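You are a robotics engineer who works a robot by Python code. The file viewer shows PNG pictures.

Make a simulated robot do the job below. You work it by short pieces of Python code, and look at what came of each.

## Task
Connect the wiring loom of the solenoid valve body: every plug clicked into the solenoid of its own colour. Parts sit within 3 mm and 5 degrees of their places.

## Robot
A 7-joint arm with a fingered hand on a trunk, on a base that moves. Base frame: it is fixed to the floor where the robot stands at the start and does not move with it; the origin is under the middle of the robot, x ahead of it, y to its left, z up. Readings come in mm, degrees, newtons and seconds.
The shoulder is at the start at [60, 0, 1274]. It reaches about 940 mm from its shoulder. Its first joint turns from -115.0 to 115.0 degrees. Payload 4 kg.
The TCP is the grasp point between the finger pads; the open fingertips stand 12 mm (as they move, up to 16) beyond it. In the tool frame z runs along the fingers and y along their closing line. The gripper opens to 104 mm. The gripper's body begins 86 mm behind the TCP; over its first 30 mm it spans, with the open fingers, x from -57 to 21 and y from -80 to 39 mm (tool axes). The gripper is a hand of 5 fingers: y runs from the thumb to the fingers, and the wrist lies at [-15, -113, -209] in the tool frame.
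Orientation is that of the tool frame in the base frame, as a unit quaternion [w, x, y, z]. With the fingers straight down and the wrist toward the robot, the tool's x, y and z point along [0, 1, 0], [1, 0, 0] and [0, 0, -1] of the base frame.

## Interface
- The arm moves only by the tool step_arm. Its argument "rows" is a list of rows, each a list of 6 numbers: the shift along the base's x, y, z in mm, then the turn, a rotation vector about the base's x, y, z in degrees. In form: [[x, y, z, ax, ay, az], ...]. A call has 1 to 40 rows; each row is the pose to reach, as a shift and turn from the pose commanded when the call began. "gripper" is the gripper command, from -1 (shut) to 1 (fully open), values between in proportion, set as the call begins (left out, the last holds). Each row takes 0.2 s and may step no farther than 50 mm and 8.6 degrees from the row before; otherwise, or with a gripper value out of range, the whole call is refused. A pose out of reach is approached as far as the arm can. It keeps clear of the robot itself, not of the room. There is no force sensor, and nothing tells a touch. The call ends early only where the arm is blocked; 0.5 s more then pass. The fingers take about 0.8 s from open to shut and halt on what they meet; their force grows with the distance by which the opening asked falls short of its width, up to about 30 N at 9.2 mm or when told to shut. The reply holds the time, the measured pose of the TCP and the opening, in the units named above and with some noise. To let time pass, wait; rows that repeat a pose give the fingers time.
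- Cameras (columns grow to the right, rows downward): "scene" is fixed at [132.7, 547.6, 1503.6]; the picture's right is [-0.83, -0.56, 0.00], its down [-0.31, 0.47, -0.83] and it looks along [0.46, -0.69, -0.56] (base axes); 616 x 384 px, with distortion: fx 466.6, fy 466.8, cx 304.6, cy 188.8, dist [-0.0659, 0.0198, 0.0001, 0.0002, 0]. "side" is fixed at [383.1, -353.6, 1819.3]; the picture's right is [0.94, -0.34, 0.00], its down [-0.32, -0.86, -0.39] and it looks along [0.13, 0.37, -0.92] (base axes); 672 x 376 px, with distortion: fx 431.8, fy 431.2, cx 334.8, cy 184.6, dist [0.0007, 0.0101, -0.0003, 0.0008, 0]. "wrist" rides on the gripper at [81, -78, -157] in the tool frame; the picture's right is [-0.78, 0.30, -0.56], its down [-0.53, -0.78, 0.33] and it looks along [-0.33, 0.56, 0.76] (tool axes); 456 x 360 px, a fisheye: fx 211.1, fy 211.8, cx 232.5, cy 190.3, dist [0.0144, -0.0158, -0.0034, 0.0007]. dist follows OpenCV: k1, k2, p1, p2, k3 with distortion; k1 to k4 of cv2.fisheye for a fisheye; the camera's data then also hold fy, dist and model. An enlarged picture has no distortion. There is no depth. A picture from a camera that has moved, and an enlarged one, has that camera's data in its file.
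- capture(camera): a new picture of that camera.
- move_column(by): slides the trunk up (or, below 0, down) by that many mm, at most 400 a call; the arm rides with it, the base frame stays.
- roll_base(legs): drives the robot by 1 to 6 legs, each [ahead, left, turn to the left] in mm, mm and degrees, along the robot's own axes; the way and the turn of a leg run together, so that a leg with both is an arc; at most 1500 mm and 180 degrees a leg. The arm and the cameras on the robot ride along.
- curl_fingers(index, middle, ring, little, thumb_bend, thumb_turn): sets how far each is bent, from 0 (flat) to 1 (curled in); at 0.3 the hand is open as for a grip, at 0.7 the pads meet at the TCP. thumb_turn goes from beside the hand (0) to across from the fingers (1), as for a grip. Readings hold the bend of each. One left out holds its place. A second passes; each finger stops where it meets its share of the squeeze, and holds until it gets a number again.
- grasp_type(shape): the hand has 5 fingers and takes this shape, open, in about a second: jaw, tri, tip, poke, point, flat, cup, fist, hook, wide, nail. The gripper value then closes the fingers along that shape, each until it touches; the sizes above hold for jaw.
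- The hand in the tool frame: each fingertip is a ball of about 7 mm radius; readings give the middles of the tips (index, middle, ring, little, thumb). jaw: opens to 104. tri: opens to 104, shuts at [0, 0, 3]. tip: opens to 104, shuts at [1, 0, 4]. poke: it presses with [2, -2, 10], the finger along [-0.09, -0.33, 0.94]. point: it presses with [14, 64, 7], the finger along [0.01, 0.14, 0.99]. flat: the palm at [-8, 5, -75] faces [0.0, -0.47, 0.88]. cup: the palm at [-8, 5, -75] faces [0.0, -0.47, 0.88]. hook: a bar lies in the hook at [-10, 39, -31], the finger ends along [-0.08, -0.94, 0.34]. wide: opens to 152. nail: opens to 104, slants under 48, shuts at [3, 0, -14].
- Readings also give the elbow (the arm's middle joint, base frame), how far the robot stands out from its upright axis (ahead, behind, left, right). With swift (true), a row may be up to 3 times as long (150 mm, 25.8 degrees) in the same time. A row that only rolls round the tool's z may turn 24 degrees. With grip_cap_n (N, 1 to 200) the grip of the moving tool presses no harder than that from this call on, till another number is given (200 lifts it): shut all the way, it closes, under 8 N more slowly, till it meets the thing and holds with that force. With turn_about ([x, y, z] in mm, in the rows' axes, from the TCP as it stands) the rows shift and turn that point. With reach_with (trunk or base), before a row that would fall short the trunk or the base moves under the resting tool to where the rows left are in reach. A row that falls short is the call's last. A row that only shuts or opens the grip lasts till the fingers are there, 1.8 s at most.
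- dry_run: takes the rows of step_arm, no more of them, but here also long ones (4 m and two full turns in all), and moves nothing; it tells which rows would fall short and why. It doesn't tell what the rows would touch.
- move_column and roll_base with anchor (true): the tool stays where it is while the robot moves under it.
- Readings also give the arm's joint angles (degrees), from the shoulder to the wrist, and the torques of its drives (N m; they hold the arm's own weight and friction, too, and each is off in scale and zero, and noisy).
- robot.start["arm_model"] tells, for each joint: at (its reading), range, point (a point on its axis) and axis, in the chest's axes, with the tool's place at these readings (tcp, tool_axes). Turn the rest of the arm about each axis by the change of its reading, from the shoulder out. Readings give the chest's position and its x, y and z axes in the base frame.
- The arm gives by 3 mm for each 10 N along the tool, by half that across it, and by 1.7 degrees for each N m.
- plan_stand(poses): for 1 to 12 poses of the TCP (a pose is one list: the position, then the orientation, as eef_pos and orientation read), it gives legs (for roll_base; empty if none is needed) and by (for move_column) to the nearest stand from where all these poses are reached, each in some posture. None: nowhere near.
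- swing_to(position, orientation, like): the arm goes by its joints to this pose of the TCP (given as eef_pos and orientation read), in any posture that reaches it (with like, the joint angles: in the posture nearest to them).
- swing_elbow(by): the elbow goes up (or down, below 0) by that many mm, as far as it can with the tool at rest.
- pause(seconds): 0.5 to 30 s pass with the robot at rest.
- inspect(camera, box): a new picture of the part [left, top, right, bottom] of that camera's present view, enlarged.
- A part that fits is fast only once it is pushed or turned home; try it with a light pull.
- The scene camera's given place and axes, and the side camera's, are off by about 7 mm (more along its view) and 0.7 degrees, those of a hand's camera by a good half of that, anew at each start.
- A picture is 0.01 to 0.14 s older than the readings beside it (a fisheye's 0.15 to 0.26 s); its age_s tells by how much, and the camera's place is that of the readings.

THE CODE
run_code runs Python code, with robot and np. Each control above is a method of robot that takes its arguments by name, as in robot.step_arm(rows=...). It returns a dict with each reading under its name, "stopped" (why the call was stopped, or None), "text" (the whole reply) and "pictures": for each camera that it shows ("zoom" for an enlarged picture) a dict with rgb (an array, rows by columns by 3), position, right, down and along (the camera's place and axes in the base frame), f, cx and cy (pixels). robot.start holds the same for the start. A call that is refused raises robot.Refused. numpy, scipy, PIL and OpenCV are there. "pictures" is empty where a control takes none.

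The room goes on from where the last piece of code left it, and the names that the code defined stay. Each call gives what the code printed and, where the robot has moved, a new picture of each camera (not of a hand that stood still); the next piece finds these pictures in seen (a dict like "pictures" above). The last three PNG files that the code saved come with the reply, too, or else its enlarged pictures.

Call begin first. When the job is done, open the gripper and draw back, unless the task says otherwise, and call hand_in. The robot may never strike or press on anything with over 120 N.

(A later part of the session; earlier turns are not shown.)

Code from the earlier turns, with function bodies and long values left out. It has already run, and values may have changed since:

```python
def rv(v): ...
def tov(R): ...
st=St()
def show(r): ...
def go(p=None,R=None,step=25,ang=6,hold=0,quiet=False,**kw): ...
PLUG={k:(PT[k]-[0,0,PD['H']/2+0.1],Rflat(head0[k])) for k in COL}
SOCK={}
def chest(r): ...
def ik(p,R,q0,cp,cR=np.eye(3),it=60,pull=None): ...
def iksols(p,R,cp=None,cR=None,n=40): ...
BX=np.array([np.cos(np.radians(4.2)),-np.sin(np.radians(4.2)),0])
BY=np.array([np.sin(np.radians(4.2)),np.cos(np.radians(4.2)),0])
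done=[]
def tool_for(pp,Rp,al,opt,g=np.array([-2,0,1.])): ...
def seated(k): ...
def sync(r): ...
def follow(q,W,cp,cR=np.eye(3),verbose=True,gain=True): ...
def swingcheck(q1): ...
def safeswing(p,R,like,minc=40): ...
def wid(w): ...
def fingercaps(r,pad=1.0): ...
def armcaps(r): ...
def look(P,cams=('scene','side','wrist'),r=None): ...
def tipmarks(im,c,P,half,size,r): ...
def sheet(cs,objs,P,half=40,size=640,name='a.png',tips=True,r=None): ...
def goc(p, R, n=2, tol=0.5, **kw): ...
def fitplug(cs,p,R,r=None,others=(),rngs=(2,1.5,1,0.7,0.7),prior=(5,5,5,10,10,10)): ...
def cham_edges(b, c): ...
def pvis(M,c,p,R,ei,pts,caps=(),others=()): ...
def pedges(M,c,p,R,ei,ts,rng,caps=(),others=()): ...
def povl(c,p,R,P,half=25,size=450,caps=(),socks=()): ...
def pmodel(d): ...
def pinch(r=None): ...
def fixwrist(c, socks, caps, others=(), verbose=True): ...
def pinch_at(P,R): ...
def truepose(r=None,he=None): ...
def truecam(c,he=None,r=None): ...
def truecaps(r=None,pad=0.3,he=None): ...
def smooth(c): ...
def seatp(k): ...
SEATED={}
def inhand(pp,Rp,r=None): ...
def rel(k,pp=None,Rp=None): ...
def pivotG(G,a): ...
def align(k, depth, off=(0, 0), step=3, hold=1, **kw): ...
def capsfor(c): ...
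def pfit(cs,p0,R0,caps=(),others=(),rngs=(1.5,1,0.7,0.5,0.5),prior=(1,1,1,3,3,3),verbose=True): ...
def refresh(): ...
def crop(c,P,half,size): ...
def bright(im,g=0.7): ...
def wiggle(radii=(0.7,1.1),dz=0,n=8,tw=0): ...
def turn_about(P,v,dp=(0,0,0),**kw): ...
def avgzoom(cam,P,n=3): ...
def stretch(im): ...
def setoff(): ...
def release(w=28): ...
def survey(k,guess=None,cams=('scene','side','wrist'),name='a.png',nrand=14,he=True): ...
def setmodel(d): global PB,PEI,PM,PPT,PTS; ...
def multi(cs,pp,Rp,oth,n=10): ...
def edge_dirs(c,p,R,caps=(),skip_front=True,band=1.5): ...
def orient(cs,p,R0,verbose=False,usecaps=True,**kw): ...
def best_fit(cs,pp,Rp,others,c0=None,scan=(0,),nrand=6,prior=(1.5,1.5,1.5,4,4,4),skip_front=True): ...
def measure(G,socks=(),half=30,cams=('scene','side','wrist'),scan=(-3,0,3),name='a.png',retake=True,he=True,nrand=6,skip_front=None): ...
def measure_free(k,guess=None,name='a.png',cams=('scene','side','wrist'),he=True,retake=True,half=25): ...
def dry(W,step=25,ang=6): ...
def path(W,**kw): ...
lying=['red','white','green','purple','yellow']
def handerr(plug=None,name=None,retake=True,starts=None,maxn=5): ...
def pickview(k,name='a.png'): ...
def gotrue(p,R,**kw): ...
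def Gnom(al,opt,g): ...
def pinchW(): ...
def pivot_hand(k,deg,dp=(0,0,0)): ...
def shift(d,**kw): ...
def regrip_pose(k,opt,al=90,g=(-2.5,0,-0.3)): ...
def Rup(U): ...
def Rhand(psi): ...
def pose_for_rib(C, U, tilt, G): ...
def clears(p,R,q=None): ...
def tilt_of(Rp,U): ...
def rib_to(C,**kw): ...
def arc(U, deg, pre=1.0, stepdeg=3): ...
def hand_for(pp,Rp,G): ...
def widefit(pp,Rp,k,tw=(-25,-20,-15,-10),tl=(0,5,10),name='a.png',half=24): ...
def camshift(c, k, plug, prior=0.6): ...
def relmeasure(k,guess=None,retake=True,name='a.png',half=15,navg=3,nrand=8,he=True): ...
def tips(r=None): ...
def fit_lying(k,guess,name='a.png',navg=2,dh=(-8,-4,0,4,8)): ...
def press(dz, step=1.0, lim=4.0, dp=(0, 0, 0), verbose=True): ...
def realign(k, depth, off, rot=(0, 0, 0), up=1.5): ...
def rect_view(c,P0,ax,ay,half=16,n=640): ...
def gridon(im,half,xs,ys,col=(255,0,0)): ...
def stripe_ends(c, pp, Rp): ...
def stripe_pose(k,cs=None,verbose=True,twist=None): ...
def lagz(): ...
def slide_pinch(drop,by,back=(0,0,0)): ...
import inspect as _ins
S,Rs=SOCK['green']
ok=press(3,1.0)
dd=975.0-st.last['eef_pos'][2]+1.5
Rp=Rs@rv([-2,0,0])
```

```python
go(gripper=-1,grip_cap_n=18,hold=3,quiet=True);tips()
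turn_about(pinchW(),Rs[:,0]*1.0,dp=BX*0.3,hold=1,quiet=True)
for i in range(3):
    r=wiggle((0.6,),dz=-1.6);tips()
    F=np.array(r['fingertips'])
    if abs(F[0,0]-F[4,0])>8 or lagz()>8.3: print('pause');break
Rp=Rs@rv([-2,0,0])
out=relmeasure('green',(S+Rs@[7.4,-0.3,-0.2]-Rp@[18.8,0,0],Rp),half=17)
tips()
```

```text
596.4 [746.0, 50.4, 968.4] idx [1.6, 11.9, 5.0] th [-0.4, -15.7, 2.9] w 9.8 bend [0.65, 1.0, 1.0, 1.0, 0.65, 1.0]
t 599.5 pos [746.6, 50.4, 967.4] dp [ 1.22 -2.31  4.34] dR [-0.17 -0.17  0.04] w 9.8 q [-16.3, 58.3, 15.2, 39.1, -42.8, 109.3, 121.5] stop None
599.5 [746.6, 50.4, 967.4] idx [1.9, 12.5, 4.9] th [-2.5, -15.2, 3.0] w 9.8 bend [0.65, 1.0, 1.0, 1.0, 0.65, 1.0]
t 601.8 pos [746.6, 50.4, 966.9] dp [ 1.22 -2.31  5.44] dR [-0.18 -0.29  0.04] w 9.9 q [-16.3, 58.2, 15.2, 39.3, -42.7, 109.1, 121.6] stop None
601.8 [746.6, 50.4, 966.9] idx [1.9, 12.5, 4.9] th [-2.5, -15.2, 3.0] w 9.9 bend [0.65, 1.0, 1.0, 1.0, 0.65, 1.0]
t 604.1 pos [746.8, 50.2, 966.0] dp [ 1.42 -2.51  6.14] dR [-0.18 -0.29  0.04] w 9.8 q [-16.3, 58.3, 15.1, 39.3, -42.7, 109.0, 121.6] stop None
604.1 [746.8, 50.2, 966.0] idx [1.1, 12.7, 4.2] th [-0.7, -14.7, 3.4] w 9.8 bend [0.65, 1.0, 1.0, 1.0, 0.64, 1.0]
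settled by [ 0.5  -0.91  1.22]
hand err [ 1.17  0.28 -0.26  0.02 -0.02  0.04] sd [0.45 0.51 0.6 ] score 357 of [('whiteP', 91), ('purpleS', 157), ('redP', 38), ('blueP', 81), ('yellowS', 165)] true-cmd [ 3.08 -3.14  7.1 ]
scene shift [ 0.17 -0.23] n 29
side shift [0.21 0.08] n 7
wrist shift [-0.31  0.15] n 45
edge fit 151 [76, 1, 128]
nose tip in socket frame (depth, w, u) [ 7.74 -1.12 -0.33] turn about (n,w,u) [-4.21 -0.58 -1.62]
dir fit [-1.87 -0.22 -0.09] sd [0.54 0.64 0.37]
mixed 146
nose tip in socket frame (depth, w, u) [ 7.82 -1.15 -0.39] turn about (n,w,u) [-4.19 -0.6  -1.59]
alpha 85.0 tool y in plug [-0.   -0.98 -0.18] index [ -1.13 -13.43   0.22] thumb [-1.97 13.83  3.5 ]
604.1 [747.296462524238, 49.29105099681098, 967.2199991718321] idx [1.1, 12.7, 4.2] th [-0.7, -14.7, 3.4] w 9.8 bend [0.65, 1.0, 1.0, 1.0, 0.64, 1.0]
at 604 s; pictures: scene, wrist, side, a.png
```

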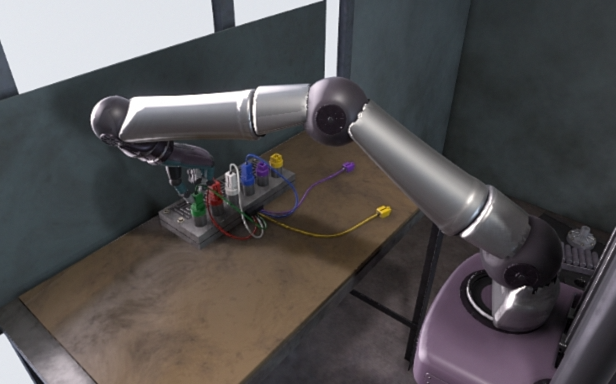

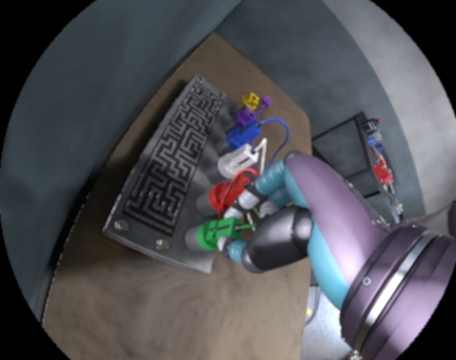

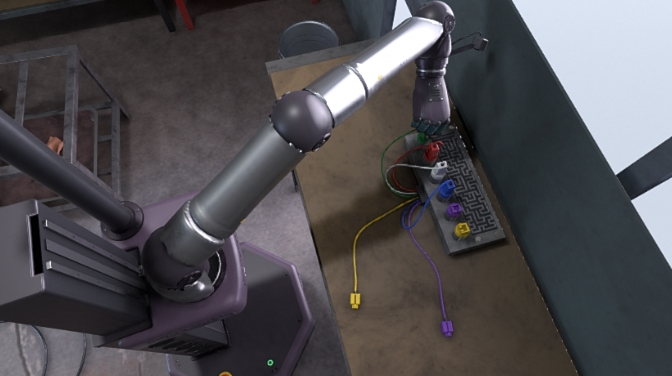

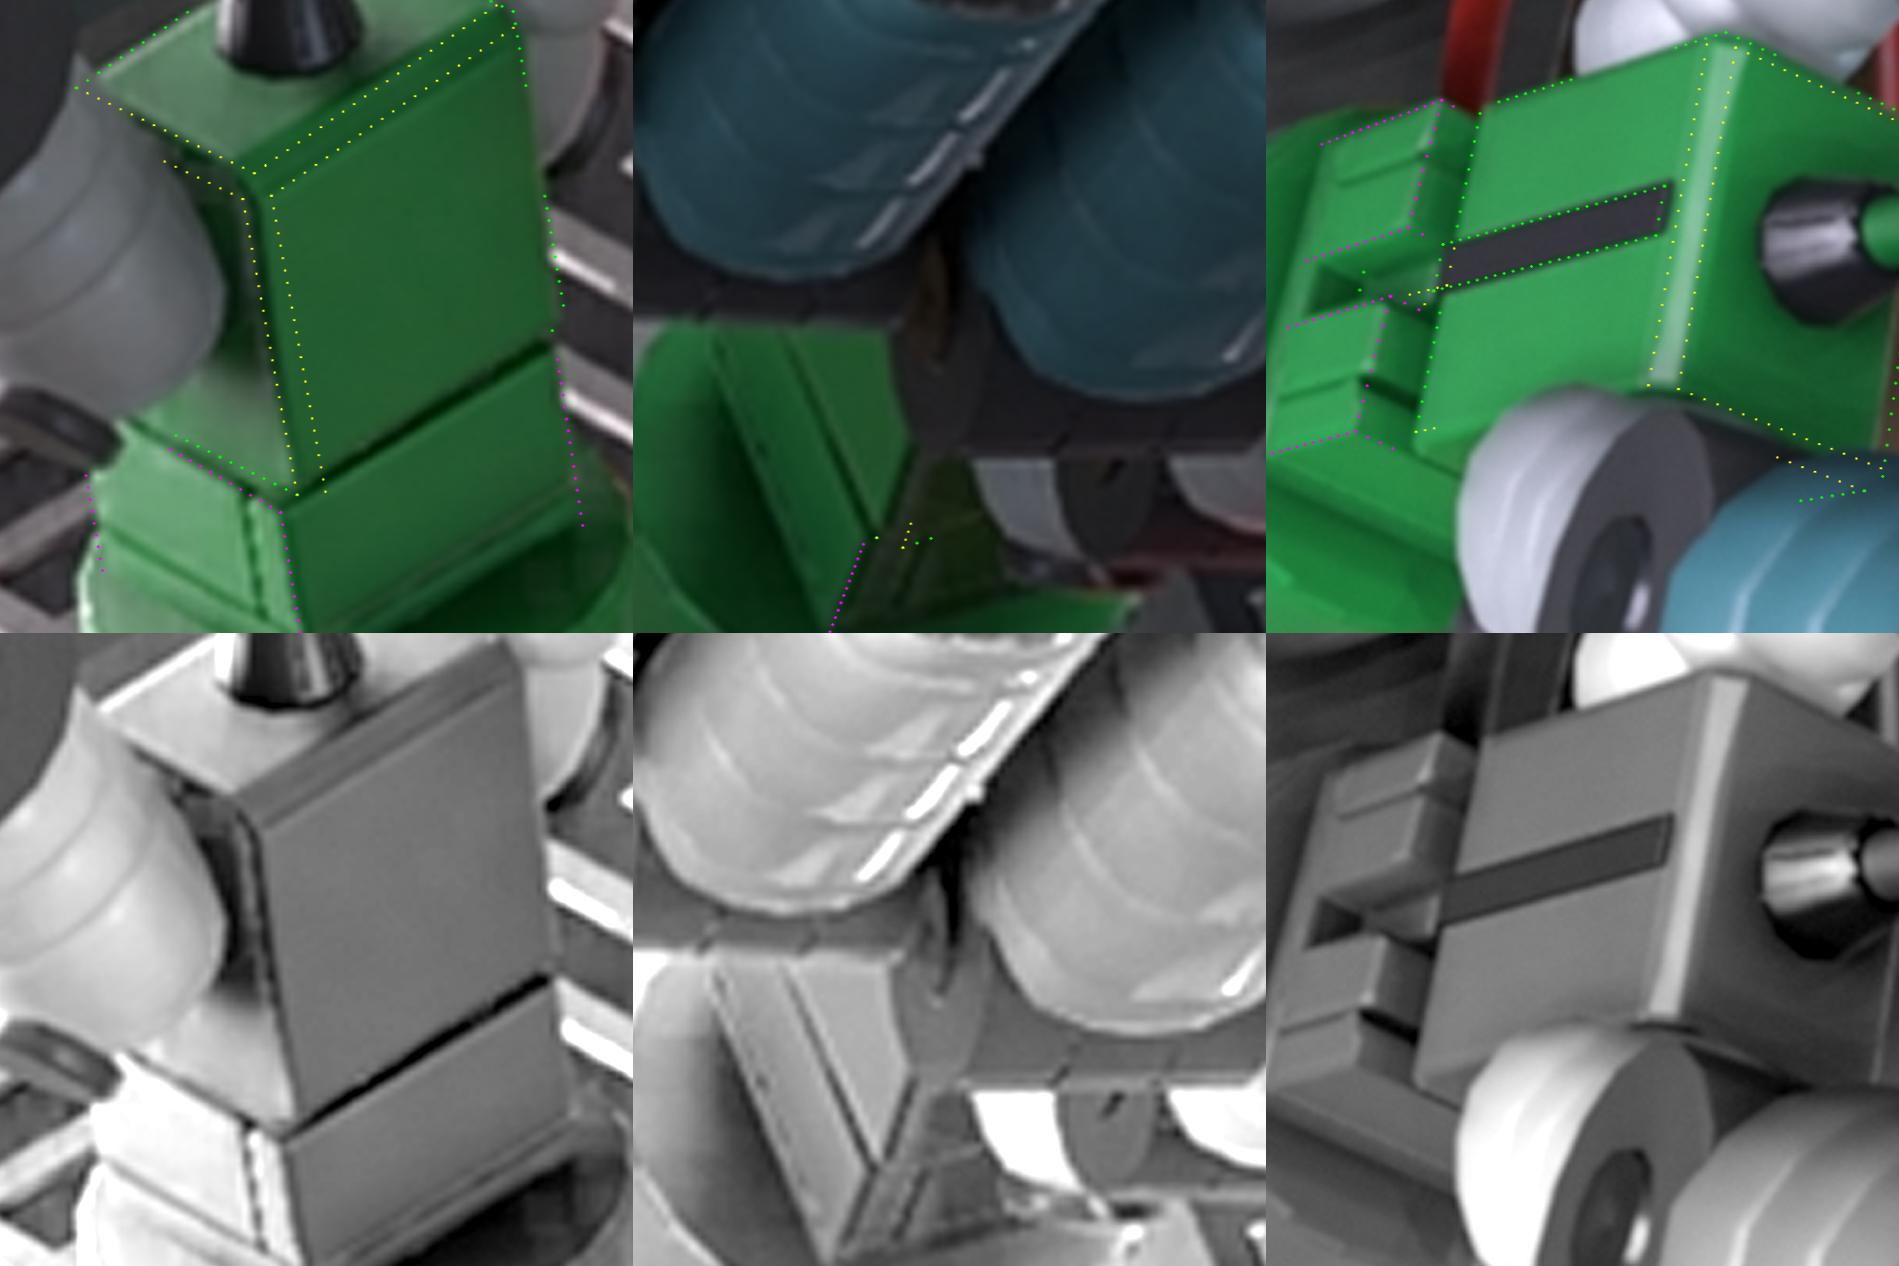

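```python
turn_about(pinchW(),Rs[:,0]*1.0,hold=1,quiet=True)
r=wiggle((0.5,),dz=-1.5);tips();print(lagz())
go(st.p+[0,0,6.5],step=1.5,hold=2);tips()
release(27)
Rp=Rs@rv([-2,0,0])
out=relmeasure('green',(S+Rs@[7.4,-0.3,-0.2]-Rp@[18.8,0,0],Rp),half=17)
tips()
```

```text
t 607.0 pos [747.0, 50.4, 965.5] dp [ 1.62 -2.31  7.14] dR [ 0.22 -0.34 -0.13] w 9.9 q [-16.3, 58.7, 15.1, 38.4, -42.1, 109.6, 122.3] stop None
607.0 [747.0, 50.4, 965.5] idx [1.1, 12.7, 4.2] th [-1.4, -14.8, 3.8] w 9.9 bend [0.65, 1.0, 1.0, 1.0, 0.64, 1.0]
7.138771782109529
t 608.5 pos [746.7, 50.5, 966.4] dp [ 1.32 -2.21  1.54] dR [ 0.12 -0.32  0.1 ] w 9.6 q [-16.3, 58.6, 15.0, 38.5, -42.0, 109.8, 122.1] stop None
608.5 [746.7, 50.5, 966.4] idx [2.4, 12.1, 4.9] th [-1.4, -14.8, 3.8] w 9.6 bend [0.65, 1.0, 1.0, 1.0, 0.65, 1.0]
soft [0.7, 13.0, 4.7] [-1.0, -16.8, 3.0] 9.9
open [1.1, 21.2, 4.6] [-0.1, -22.2, 2.7] 26.8
settled by [ 0.13 -2.19  1.11]
hand err [ 1.88  0.16 -1.09  0.   -0.01  0.05] sd [0.47 0.51 0.6 ] score 355 of [('whiteP', 91), ('purpleS', 153), ('redP', 33), ('blueP', 83), ('yellowS', 157)] true-cmd [ 2.03 -2.94  0.36]
scene shift [ 0.16 -0.1 ] n 29
side shift [0.23 0.09] n 7
wrist shift [-0.41  0.18] n 44
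edge fit 201 [111, 0, 147]
nose tip in socket frame (depth, w, u) [ 7.86 -0.67 -0.4 ] turn about (n,w,u) [-1.76  0.21 -1.27]
dir fit [ 1.02  0.09 -0.57] sd [0.47 0.57 0.33]
mixed 194
nose tip in socket frame (depth, w, u) [ 7.97 -0.69 -0.45] turn about (n,w,u) [-1.76  0.22 -1.26]
alpha 85.2 tool y in plug [-0.01 -0.99 -0.16] index [  0.7  -21.94  -2.14] thumb [-0.9  21.1   3.64]
615.3 [745.5306710668896, 49.60514312529762, 966.3109383838647] idx [1.1, 21.2, 4.6] th [-0.1, -22.2, 2.7] w 26.8 bend [0.59, 0.93, 0.95, 0.96, 0.6, 1.0]
at 615 s; pictures: scene, wrist, side, a.png
```

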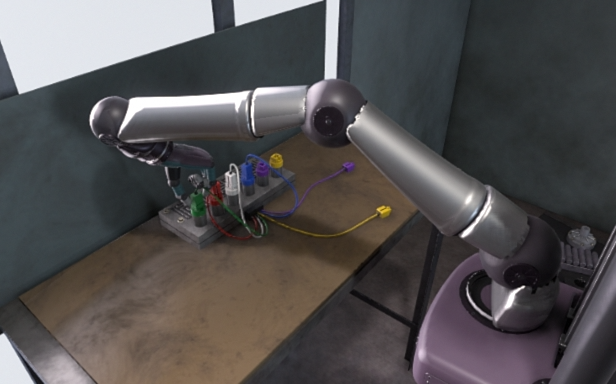

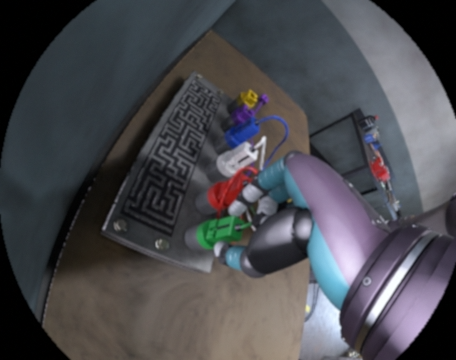

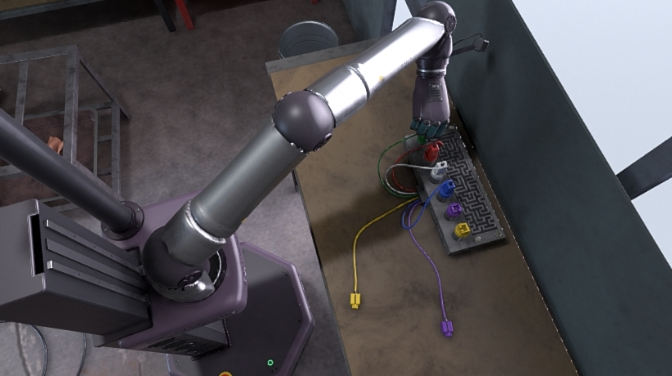

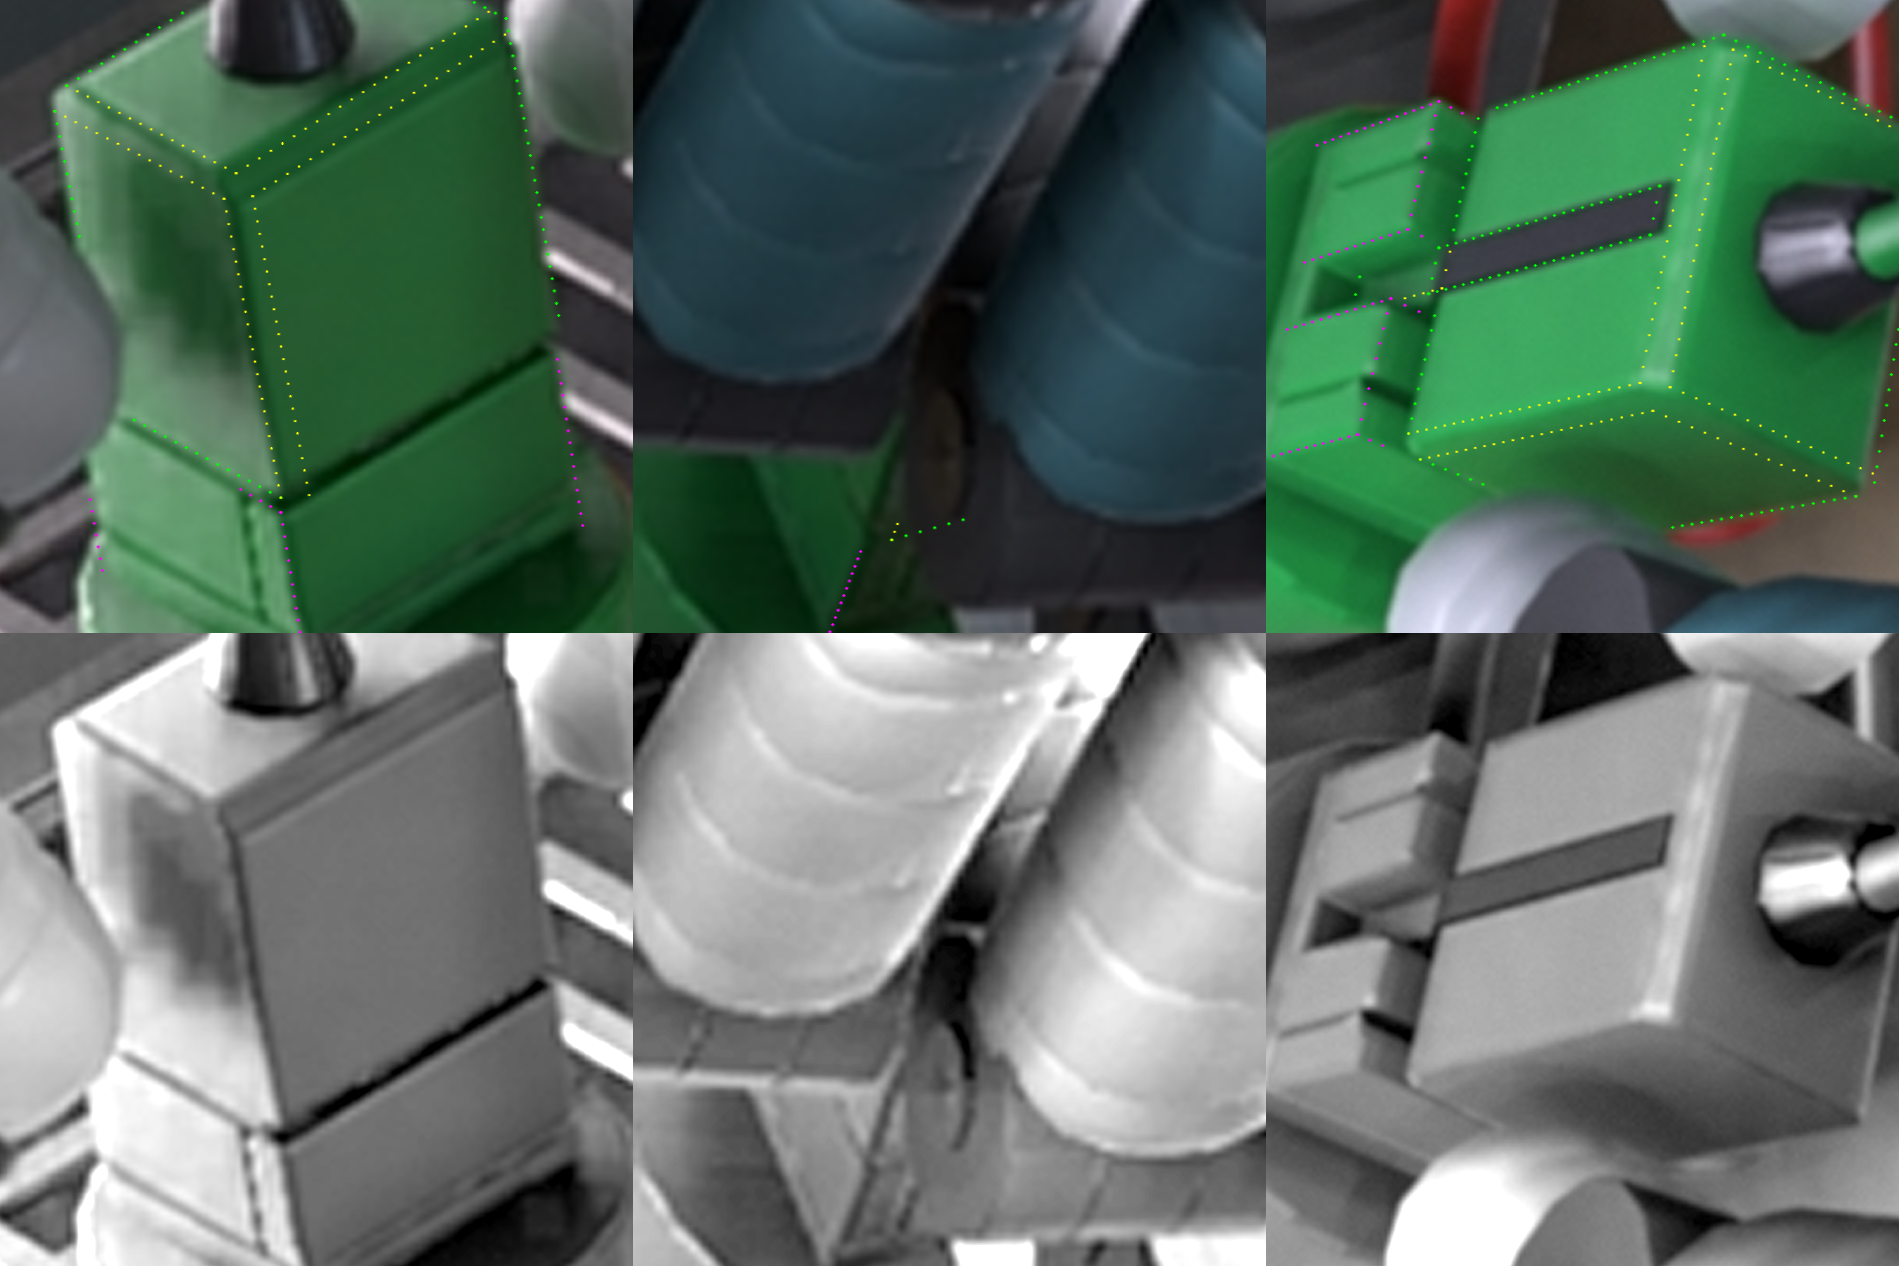

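```python
SEATED['green']=(S+Rs@[7.6-18.8,0,0],Rs@rv([-1.0,0,0]));done.append('green')
go(st.p+[0,0,25],step=6,quiet=True)
go(st.p+[-15,0,60],step=15)
print(done,lying)
c=avgzoom('scene',SOCK['red'][0]+[-20,-20,0],1)
c=avgzoom('side',SOCK['white'][0]+[-20,0,0],1)
```

```text
t 618.4 pos [731.7, 50.7, 1049.6] dp [ 1.32 -2.01 -0.26] dR [ 0.17  0.24 -0.02] w 26.9 q [-23.7, 53.7, -6.3, 33.5, -28.3, 115.1, 111.8] stop None
['blue', 'red', 'white', 'green'] ['purple', 'yellow']
at 618 s; pictures: scene, wrist, side, 1959_zoom.png, 1960_zoom.png
```

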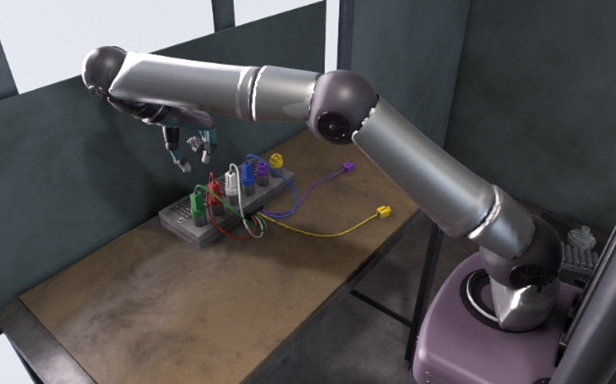

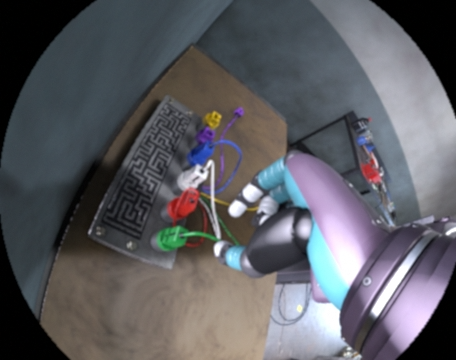

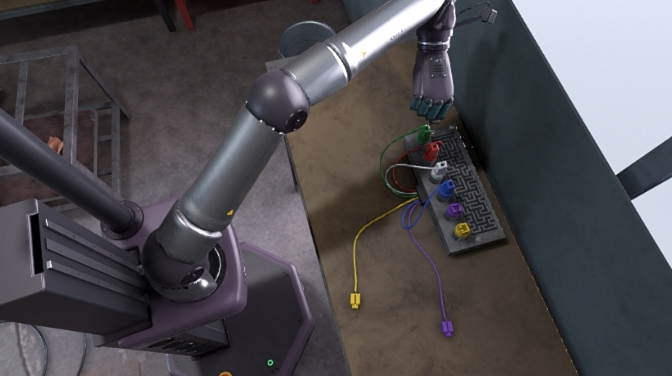

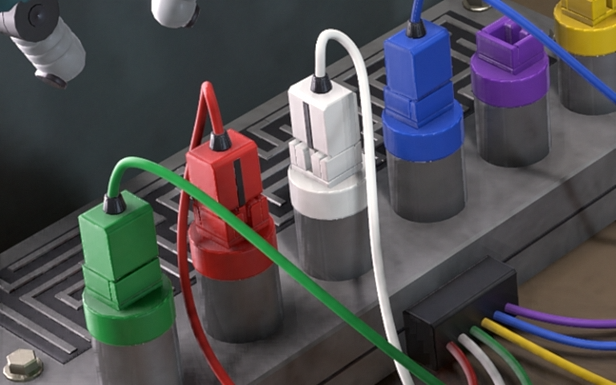

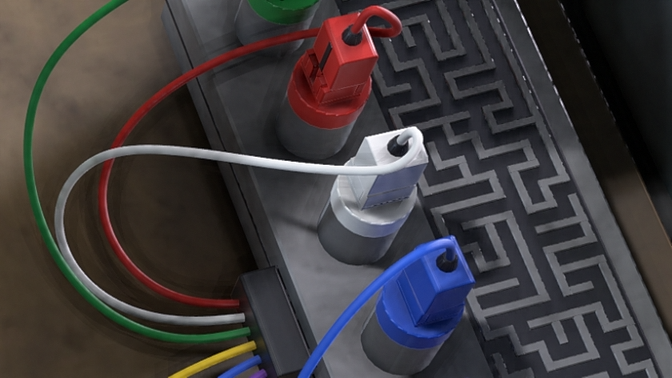

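```python
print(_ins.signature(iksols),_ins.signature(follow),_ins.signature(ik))
k='purple'
PLUG[k]=fit_lying(k,PLUG[k])
cp,cR=chest(st.last);print(cp,st.last['joint angles'])
al=50
pk=tool_for(*PLUG[k],al,'A',g=np.array([-4.2,0,1.]))
print(pk[0],pk[1].T)
sols=iksols(pk[0]+[0,0,60],pk[1],cp,cR)
for q in sols: print(np.round(q),clears(pk[0],pk[1],ik(pk[0],pk[1],q,cp,cR)[0]))
```

```text
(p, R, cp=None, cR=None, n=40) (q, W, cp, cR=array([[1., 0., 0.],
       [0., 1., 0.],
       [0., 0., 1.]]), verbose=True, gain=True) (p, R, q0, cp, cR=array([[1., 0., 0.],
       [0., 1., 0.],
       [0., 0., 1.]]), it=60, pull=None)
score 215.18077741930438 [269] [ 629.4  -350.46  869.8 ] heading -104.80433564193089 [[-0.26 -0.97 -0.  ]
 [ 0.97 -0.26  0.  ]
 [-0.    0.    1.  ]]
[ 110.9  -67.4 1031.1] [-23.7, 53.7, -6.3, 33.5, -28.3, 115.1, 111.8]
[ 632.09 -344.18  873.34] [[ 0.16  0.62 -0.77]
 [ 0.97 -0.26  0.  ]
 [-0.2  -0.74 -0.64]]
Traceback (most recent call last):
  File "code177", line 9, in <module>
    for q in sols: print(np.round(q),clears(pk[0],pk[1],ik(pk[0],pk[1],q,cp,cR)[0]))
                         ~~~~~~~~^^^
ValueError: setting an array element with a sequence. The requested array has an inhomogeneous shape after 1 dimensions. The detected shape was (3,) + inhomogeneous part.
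at 618 s; pictures: a.png
```

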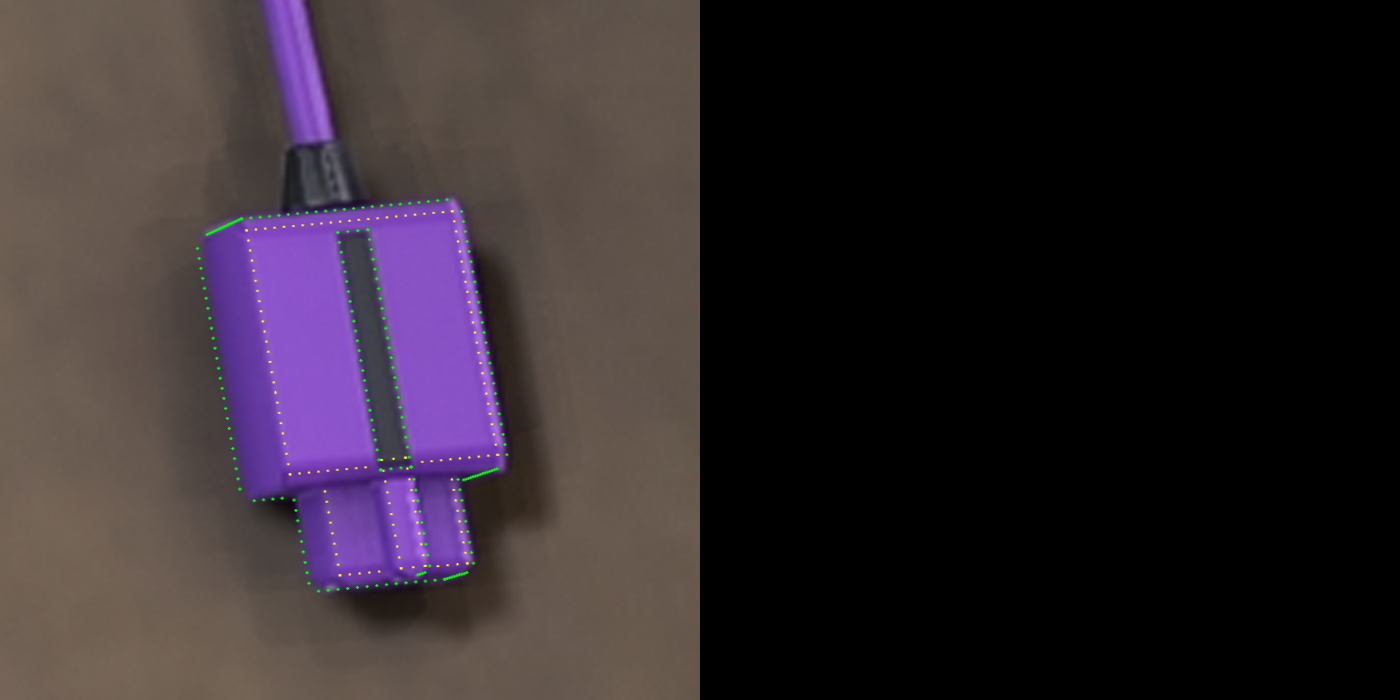

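```python
for s in sols: print(s)
Sp,Rp_=SOCK['purple'];Sy,Ry=SOCK['yellow']
Gp=inhand_=Gnom(al,'A',(-4.2,0,1.5))
U=-BY
Cw=Sy+BY*9.54+np.array([0,0,-3.2])
pv=pose_for_rib(Cw,U,40,Gp)
G2=Gnom(93,'A',(-3.5,0,2.2));G3=Gnom(85,'A',(-3.5,0,2.2))
pv2=pose_for_rib(Cw+[0,0,-2],U,0,G2)
ins=hand_for(*seated('purple'),G3)
W=[(pk[0]+[0,0,60],pk[1]),pk,(pk[0]+[0,0,60],pk[1]),(np.array([660,-230,1000.]),pk[1]),(pv[0]+[0,0,30],pv[1]),pv,pv2,(ins[0]+[0,0,15],ins[1]),ins]
for s in sols:
    q=s[-1] if isinstance(s[-1],np.ndarray) else [x for x in s if isinstance(x,np.ndarray)][0]
    print('--',q.round());follow(q,W,cp,cR)
```

```text
(np.float64(43.03972405767496), array([-38.51,  62.55, -78.16, 108.96,  79.79,  12.51, -77.71]), array([ 413.19,  127.29, 1191.76]))
(np.float64(43.03939722287339), array([-25.  ,  39.92, -51.4 , 108.96, -81.43,  13.66,  66.29]), array([ 374.05,   28.9 , 1299.08]))
(np.float64(43.03795105451171), array([-38.47,  62.38, -78.02, 108.96,  79.54,  12.34, -77.58]), array([ 412.96,  126.83, 1192.67]))
(np.float64(43.03675343140495), array([-36.1 ,  54.99, -71.31, 108.96,  54.54,   5.18, -57.87]), array([ 401.88,  102.84, 1231.29]))
(np.float64(43.03660109485877), array([-35.49,  53.59, -69.9 , 108.96,  41.18,   4.08, -45.53]), array([ 399.61,   97.5 , 1238.23]))
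(np.float64(43.036147238105926), array([-32.86,  48.71, -64.47, 108.96, -42.52,   4.15,  34.53]), array([ 391.26,   76.67, 1261.47]))
(np.float64(43.03613508471069), array([-34.74,  52.01, -68.24, 108.96,  16.69,   3.24, -22.21]), array([ 396.99,   91.14, 1245.92]))
(np.float64(43.03608262682975), array([-33.64,  50.  , -65.98, 108.96, -23.45,   3.38,  16.43]), array([ 393.53,   82.48, 1255.52]))
(np.float64(43.03598395770939), array([-33.63,  49.98, -65.96, 108.96, -23.77,   3.38,  16.74]), array([ 393.5 ,   82.4 , 1255.61]))
(np.float64(43.035480674674304), array([-35.12,  52.79, -69.06, 108.96,  30.12,   3.57, -35.06]), array([ 398.28,   94.3 , 1242.17]))
(np.float64(43.035283904236834), array([-29.85,  44.63, -59.09, 108.96, -70.01,   8.09,  58.84]), array([ 383.68,   56.37, 1279.66]))
(np.float64(43.035118515013224), array([ -26.64,   41.32,  -53.9 ,  108.96,  101.13,  -11.93, -115.05]), array([ 377.02,   37.57, 1293.51]))
(np.float64(43.03508945031044), array([-31.5 ,  46.71, -61.95, 108.96, -60.1 ,   5.92,  50.57]), array([ 387.62,   67.07, 1270.54]))
(np.float64(43.03481664767675), array([ -26.87,   41.53,  -54.27,  108.97,  101.57,  -11.66, -115.31]), array([ 377.47,   38.89, 1292.63]))
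(np.float64(43.03476103916741), array([-40.22,  77.4 , -89.49, 108.97, -86.89, -27.42,  99.56]), array([ 430.81,  154.34, 1106.68]))
(np.float64(43.03447801314395), array([ -13.68,   33.47,  -35.62,  108.97,   89.82,  -22.96, -111.54]), array([ 358.16,  -20.38, 1322.72]))
(np.float64(43.033772724182754), array([ -3.49,  30.46, -22.56, 108.97, -94.12,  29.12,  67.95]), array([ 347.79,  -55.24, 1332.53]))
(np.float64(43.03374535675509), array([-33.91,  50.45, -66.51, 108.97, -14.89,   3.21,   8.21]), array([ 394.32,   84.51, 1253.37]))
(np.float64(43.03360250979172), array([-21.58,  37.47, -46.41, 108.97, -85.18,  16.89,  67.76]), array([ 368.53,   12.29, 1308.48]))
(np.float64(43.032781294772974), array([  5.66,  29.08, -11.23, 108.97, -96.78,  33.85,  67.09]), array([ 340.02,  -82.83, 1336.78]))
(np.float64(43.03236714004261), array([  7.89,  28.89,  -8.49, 108.97, -97.36,  34.94,  66.85]), array([ 338.25,  -89.28, 1337.35]))
(np.float64(43.032238586654685), array([  60.72,   46.08,   61.11,  108.97, -115.44,   68.83,   54.4 ]), array([ 294.31, -286.22, 1274.04]))
(np.float64(43.03204751406773), array([  53.89,   39.29,   50.2 ,  108.97, -111.08,   61.28,   57.98]), array([ 301.6 , -245.28, 1302.09]))
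(np.float64(43.0319741469785), array([  8.39,  28.85,  -7.89, 108.97, -97.49,  35.18,  66.79]), array([ 337.86,  -90.7 , 1337.45]))
(np.float64(43.03155329380938), array([  26.56,   29.36,   14.33,  108.97, -101.99,   43.88,   64.45]), array([ 324.33, -142.82, 1336.07]))
(np.float64(43.031356926275706), array([  27.82,   29.52,   15.89,  108.97, -102.31,   44.51,   64.26]), array([ 323.4 , -146.61, 1335.57]))
(np.float64(43.027512776935524), array([  49.12,   36.17,   43.39,  108.97,   71.1 ,  -57.27, -120.33]), array([ 306.16, -222.39, 1313.69]))
(np.float64(43.02700946413425), array([  57.86,   42.78,   56.32,  108.97,   66.64,  -65.32, -123.87]), array([ 297.44, -267.57, 1288.13]))
(np.float64(43.02645572914888), array([  51.81,   37.81,   47.18,  108.97,   69.94,  -59.45, -121.23]), array([ 303.62, -234.86, 1307.7 ]))
(np.float64(39.757471934066714), array([ -36.17,   55.15,  -71.47,  108.96, -124.24,   -5.32,  121.02]), array([ 402.13,  103.44, 1230.48]))
(np.float64(1.0), array([  65.01,  105.46,  110.49,  108.96, -163.  ,  109.78,   10.24]), array([ 313.14, -372.58,  938.  ]))
(np.float64(1.0), array([  55.51,  121.34,  127.36,  108.98,   -2.97, -112.02,  171.  ]), array([ 339.68, -313.29,  849.13]))
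(np.float64(1.0), array([ 44.29, 130.39, 143.16, 108.97, 163.  , 109.78, -22.5 ]), array([ 361.08, -253.07,  804.26]))
(np.float64(1.0), array([ 44.29, 130.39, 143.16, 108.97, 163.  , 109.78, -22.5 ]), array([ 361.08, -253.07,  804.26]))
(np.float64(1.0), array([  42.13,  131.55,  146.  ,  108.98,  -19.1 , -109.17,  155.48]), array([ 364.47, -242.64,  798.88]))
(np.float64(1.0), array([  42.13,  131.55,  146.  ,  108.98,  -19.1 , -109.17,  155.48]), array([ 364.47, -242.64,  798.88]))
-- [ 413.  127. 1192.]
Traceback (most recent call last):
  File "code178", line 13, in <module>
    print('--',q.round());follow(q,W,cp,cR)
                          ~~~~~~^^^^^^^^^^^
  File "code27", line 11, in follow
    q2,ok=ik(p,R,q,cp,cR,it=30,pull=pull if gain else None)
          ~~^^^^^^^^^^^^^^^^^^^^^^^^^^^^^^^^^^^^^^^^^^^^^^^
  File "code21", line 5, in ik
    pp,RR,pts,ax=fk(q,cp,cR)
                 ~~^^^^^^^^^
  File "code20", line 21, in fk
    Ri=rod(AX[i],np.radians(q[i]-Q0[i]));t=t+R@(AP[i]-Ri@AP[i]);R=R@Ri
                            ~^^^
IndexError: index 3 is out of bounds for axis 0 with size 3
at 618 s; pictures: none, as the robot has not moved
```

```python
for dz in (0,-100,120):
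    cp2=cp+[0,0,dz]
    q,ok=ik(*W[0],np.array([8,29,-8,109,-97,35,67.]),cp2,cR)
    print('-- dz',dz,q.round(),ok);follow(q,W,cp2,cR)
print(st.last['trunk travel left (down, up)'])
```

```text
-- dz 0 [  8.  29.  -8. 109. -97.  35.  67.] True
[ 632. -344.  873.] [  10.   37.   -6.  110. -109.   38.   81.] clear (8.5, 'table', 5) margin 42 maxstep 3
[ 632. -344.  933.] [ 11.  29.  -4. 109. -98.  37.  66.] clear (20.5, 'table', 5) margin 42 maxstep 3
[ 660. -230. 1000.] [  2.  23.   4. 103. -78.  52.  51.] clear (60.0, 'yellow', 7) margin 41 maxstep 3
[ 732. -155.  994.] [ 33.  26.  27.  91. -15.  29.   3.] clear (46.6, 'yellow', 5) margin 39 maxstep 6
[ 732. -155.  964.] [ 30.  28.  23.  94. -14.  24.   3.] clear (23.1, 'purple', 5) margin 39 maxstep 6
[ 731. -168.  971.] [ 28.  27.  20.  93. -15.  25.   2.] clear (27.9, 'purple', 5) margin 39 maxstep 6
[ 734. -139.  984.] [31. 26. 25. 92. -5. 27. -3.] clear (33.4, 'purple', 5) margin 39 maxstep 6
[ 734. -139.  969.] [30. 27. 23. 93. -3. 25. -4.] clear (25.1, 'purple', 5) margin 39 maxstep 6
-- dz -100 [  9.  18.  -7. 104. -77.  37.  40.] True
[ 632. -344.  873.] [  9.  24.  -7. 108. -90.  35.  56.] clear (8.5, 'table', 5) margin 37 maxstep 3
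[ 632. -344.  933.] [ 12.  18.  -3. 104. -78.  38.  40.] clear (20.5, 'table', 5) margin 36 maxstep 3
[ 660. -230. 1000.] [  2.  15.   4.  96. -67.  57.  32.] clear (60.0, 'yellow', 7) margin 33 maxstep 3
[ 732. -155.  994.] [23. 19. 15. 81. -1. 44. -6.] clear (46.6, 'yellow', 5) margin 32 maxstep 5
[ 732. -155.  964.] [22. 20. 13. 85. -0. 39. -7.] clear (23.1, 'purple', 5) margin 32 maxstep 5
[ 731. -168.  971.] [20. 20. 10. 84. -2. 40. -7.] clear (27.9, 'purple', 5) margin 32 maxstep 5
[ 734. -139.  984.] [22. 19. 12. 82.  7. 42. -9.] clear (33.4, 'purple', 5) margin 32 maxstep 5
[ 734. -139.  969.] [ 21.  20.  11.  84.   7.  40. -10.] clear (25.1, 'purple', 5) margin 32 maxstep 5
-- dz 120 [   8.   46.   -8.  108. -116.   39.   93.] True
[ 632. -344.  873.] [  10.   56.   -6.  105. -122.   44.  101.] clear (8.5, 'table', 5) margin 42 maxstep 2
[ 632. -344.  933.] [  10.   46.   -5.  108. -117.   41.   92.] clear (20.5, 'table', 5) margin 42 maxstep 2
[ 660. -230. 1000.] [  0.  37.   2. 107. -93.  50.  74.] clear (60.0, 'yellow', 7) margin 42 maxstep 3
[ 732. -155.  994.] [ 36.  39.  32.  98. -51.  16.  34.] clear (46.6, 'yellow', 5) margin 42 maxstep 5
[ 732. -155.  964.] [ 30.  41.  24.  98. -51.  11.  36.] clear (23.1, 'purple', 5) margin 42 maxstep 5
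[ 731. -168.  971.] [ 29.  39.  22.  98. -51.  11.  35.] clear (27.9, 'purple', 5) margin 42 maxstep 5
[ 734. -139.  984.] [ 37.  41.  33.  98. -44.  13.  29.] clear (33.4, 'purple', 5) margin 42 maxstep 5
[ 734. -139.  969.] [ 35.  42.  30.  98. -44.  11.  29.] clear (25.1, 'purple', 5) margin 42 maxstep 5
[-610.0, 380.0]
at 618 s; pictures: none, as the robot has not moved
```

```python
go(np.array([610,20,1060.]),step=30)
r=robot.move_column(by=-80,anchor=True);sync(r);show(r)
cp,cR=chest(st.last);print(cp,st.last['stands out'])
al=52
pk=tool_for(*PLUG['purple'],al,'A',g=np.array([-4.2,0,1.]))
Wm=[(st.p,st.R),(np.array([600,-60,1060.]),Rhand(-45)),(np.array([610,-200,1040.]),Rhand(-10)),(np.array([625,-300,980.]),rv(tov(pk[1]@Rhand(-10).T)*0.6)@Rhand(-10)),(pk[0]+[0,0,60],pk[1])]
follow(np.array(st.last['joint angles']),Wm,cp,cR)
dry(Wm[1:])
```

```text
t 620.0 pos [610.4, 18.0, 1059.8] dp [ 0.4 -2.  -0.2] dR [ 0.16  0.13 -0.02] w 26.8 q [-28.1, 28.3, -6.8, 73.9, -26.9, 102.9, 121.1] stop None
t 621.9 pos [610.2, 17.8, 1060.3] dp [0. 0. 0.] dR [0. 0. 0.] w 26.8 q [-28.5, 27.0, -8.1, 62.7, -28.8, 113.7, 114.1] stop None
[109.8 -68.7 952.9] [582.0, 276.0, 276.0, 276.0]
[ 600.  -60. 1060.] [-17.  -0.  -4.  95. -34.  67.  67.] clear (135.5, 'blue', 5) margin 4 maxstep 4
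[ 610. -200. 1040.] [  3.   1. -19.  98.  10.  45. -16.] clear (122.1, 'yellow', 5) margin 4 maxstep 10
[ 625. -300.  980.] [  1.  10. -18. 102. -36.  31.   9.] clear (108.9, 'yellow', 7) margin 4 maxstep 10
[ 632. -344.  933.] [ -6.  22. -24. 106. -79.  33.  46.] clear (68.0, 'table', 5) margin 4 maxstep 10
every row is in reach
fingertips at the last pose, as now bent (base frame): [[651.0, -352.0, 931.0], [637.0, -312.0, 968.0], [632.0, -314.0, 987.0], [631.0, -316.0, 1000.0], [610.0, -340.0, 931.0]]
at 622 s; pictures: scene, wrist, side
```

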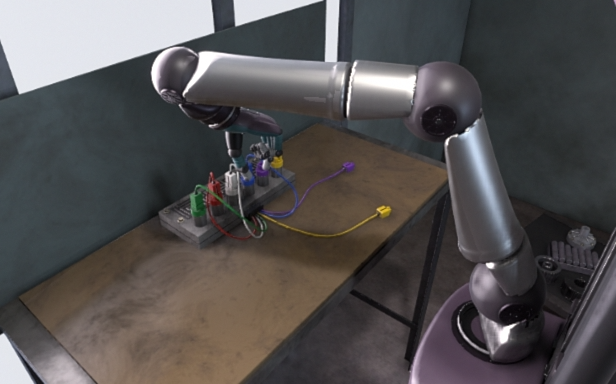

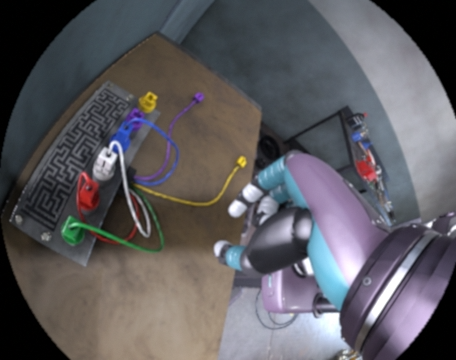

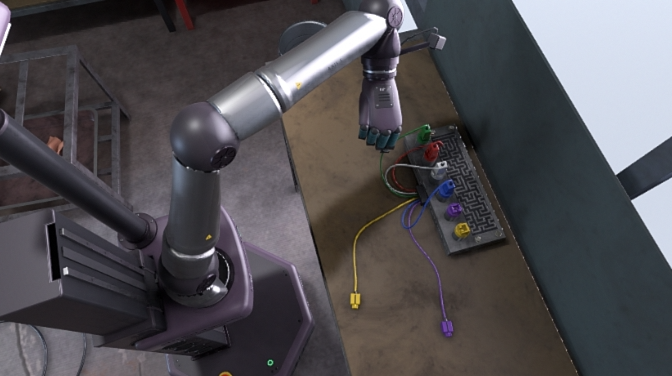

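```python
Wm=[(st.p,st.R),(np.array([680,-70,1070.]),Rhand(-45)),(np.array([680,-220,1040.]),Rhand(-15)),(np.array([655,-315,980.]),rv(tov(pk[1]@Rhand(-15).T)*0.6)@Rhand(-15)),(pk[0]+[0,0,60],pk[1])]
q=follow(np.array(st.last['joint angles']),Wm,cp,cR)
go(gripper=wid(33),hold=1,quiet=True)
path(Wm[1:],step=25,ang=6)
st.off=np.array([1.5,-2.3,0.2])
G=pickview('purple');tips()
```

```text
[ 680.  -70. 1070.] [-10.  12.  -1.  80. -32.  67.  61.] clear (103.1, 'blue', 5) margin 4 maxstep 5
[ 680. -220. 1040.] [19. 12. -0. 85.  4. 46. -6.] clear (98.1, 'yellow', 5) margin 4 maxstep 7
[ 655. -315.  980.] [  9.  15. -10.  95. -38.  33.  12.] clear (94.2, 'yellow', 5) margin 4 maxstep 7
[ 632. -344.  933.] [ -1.  21. -18. 106. -81.  34.  47.] clear (68.0, 'table', 5) margin 4 maxstep 7
t 625.3 pos [679.3, -71.1, 1070.9] dp [-0.7 -1.1  0.9] dR [ 0.3  -0.12  0.03] w 31.6 q [-13.0, 12.2, -5.1, 80.2, -30.2, 66.7, 60.4] stop None
t 627.5 pos [680.0, -220.4, 1039.5] dp [ 0.  -0.4 -0.5] dR [ 0.14 -0.18  0.21] w 31.6 q [14.8, 12.0, -5.3, 85.5, 5.8, 45.7, -7.4] stop None
t 629.4 pos [654.2, -315.2, 981.8] dp [-0.8 -0.2  1.8] dR [0.05 0.23 0.23] w 31.5 q [3.4, 15.6, -17.1, 95.4, -34.1, 32.7, 8.8] stop None
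t 630.9 pos [632.3, -346.3, 933.1] dp [ 0.19 -2.21 -0.15] dR [ 0.19  0.05 -0.05] w 31.5 q [-12.7, 22.8, -32.6, 105.7, -74.6, 29.9, 43.5] stop None
settled by [ 0.33 -0.8   0.68]
hand err [-1.49  0.54  0.53 -0.01  0.03 -0.  ] sd [0.23 0.99 0.48] score 134 of [('purpleL', 186)] true-cmd [-0.98 -2.48  1.06]
alpha 51.9 tool y in plug [ 0.  1. -0.] index [-0.85 23.78 62.37] thumb [ -1.96 -23.82  63.27]
630.9 [632.6255810404782, -347.1026448967819, 933.777765274834] idx [-0.4, 23.1, 3.9] th [-0.4, -24.5, 2.6] w 31.5 bend [0.57, 0.93, 0.95, 0.96, 0.58, 1.0]
at 631 s; pictures: scene, wrist, side, a.png
```

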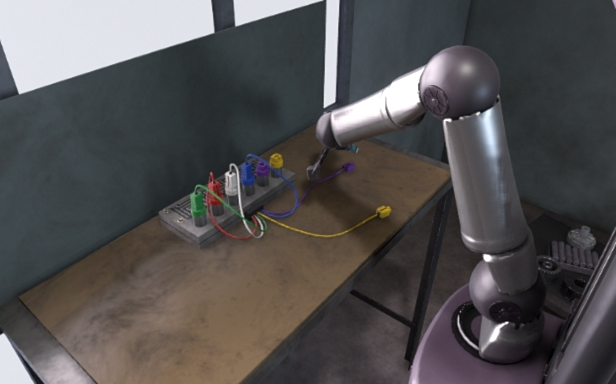

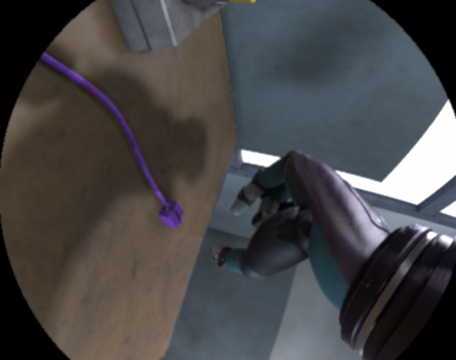

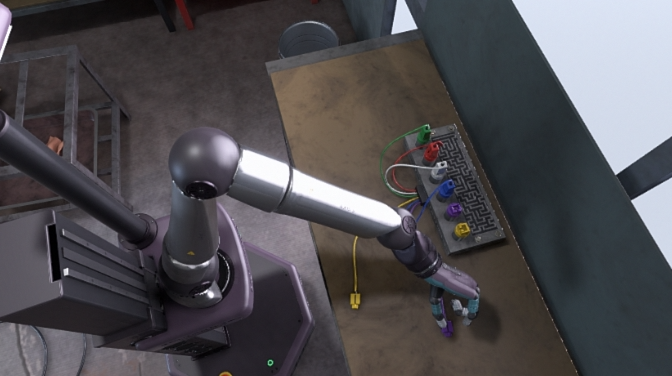

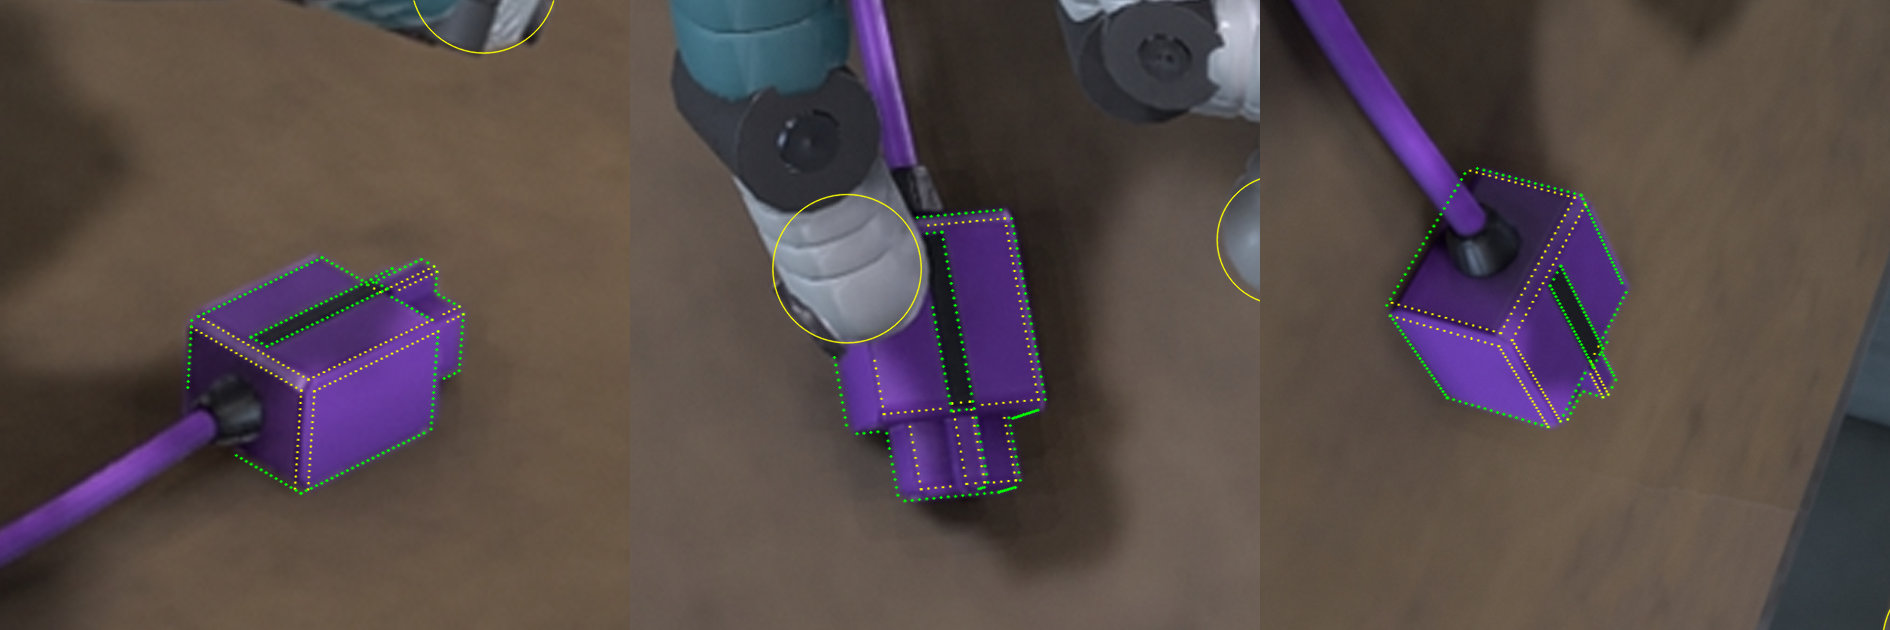

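```python
setoff()
go(pk[0]-st.off+[0,0,8],pk[1],step=10,hold=1)
G=pickview('purple');tips()
```

```text
offset true - commanded [-0.98 -2.48  1.06]
t 632.6 pos [632.3, -342.3, 880.0] dp [-0.79 -0.68 -0.2 ] dR [ 0.09  0.1  -0.16] w 31.5 q [-14.8, 30.2, -35.2, 108.3, -84.6, 26.3, 59.8] stop None
settled by [ 0.94 -0.28 -1.21]
hand err [-1.18 -1.71  1.8   0.    0.02 -0.  ] sd [0.21 1.13 0.26] score 90 of [('purpleL', 137)] true-cmd [-1.03 -2.68  0.39]
scene hidden by arm
alpha 51.9 tool y in plug [ 0.  1. -0.] index [-3.3  24.09  8.62] thumb [ -4.37 -23.51   9.57]
632.6 [633.2446675137185, -342.5844789827314, 878.7859048179503] idx [-0.4, 23.1, 3.9] th [-0.4, -24.5, 2.6] w 31.5 bend [0.57, 0.93, 0.95, 0.96, 0.58, 1.0]
at 633 s; pictures: scene, wrist, side, a.png
```

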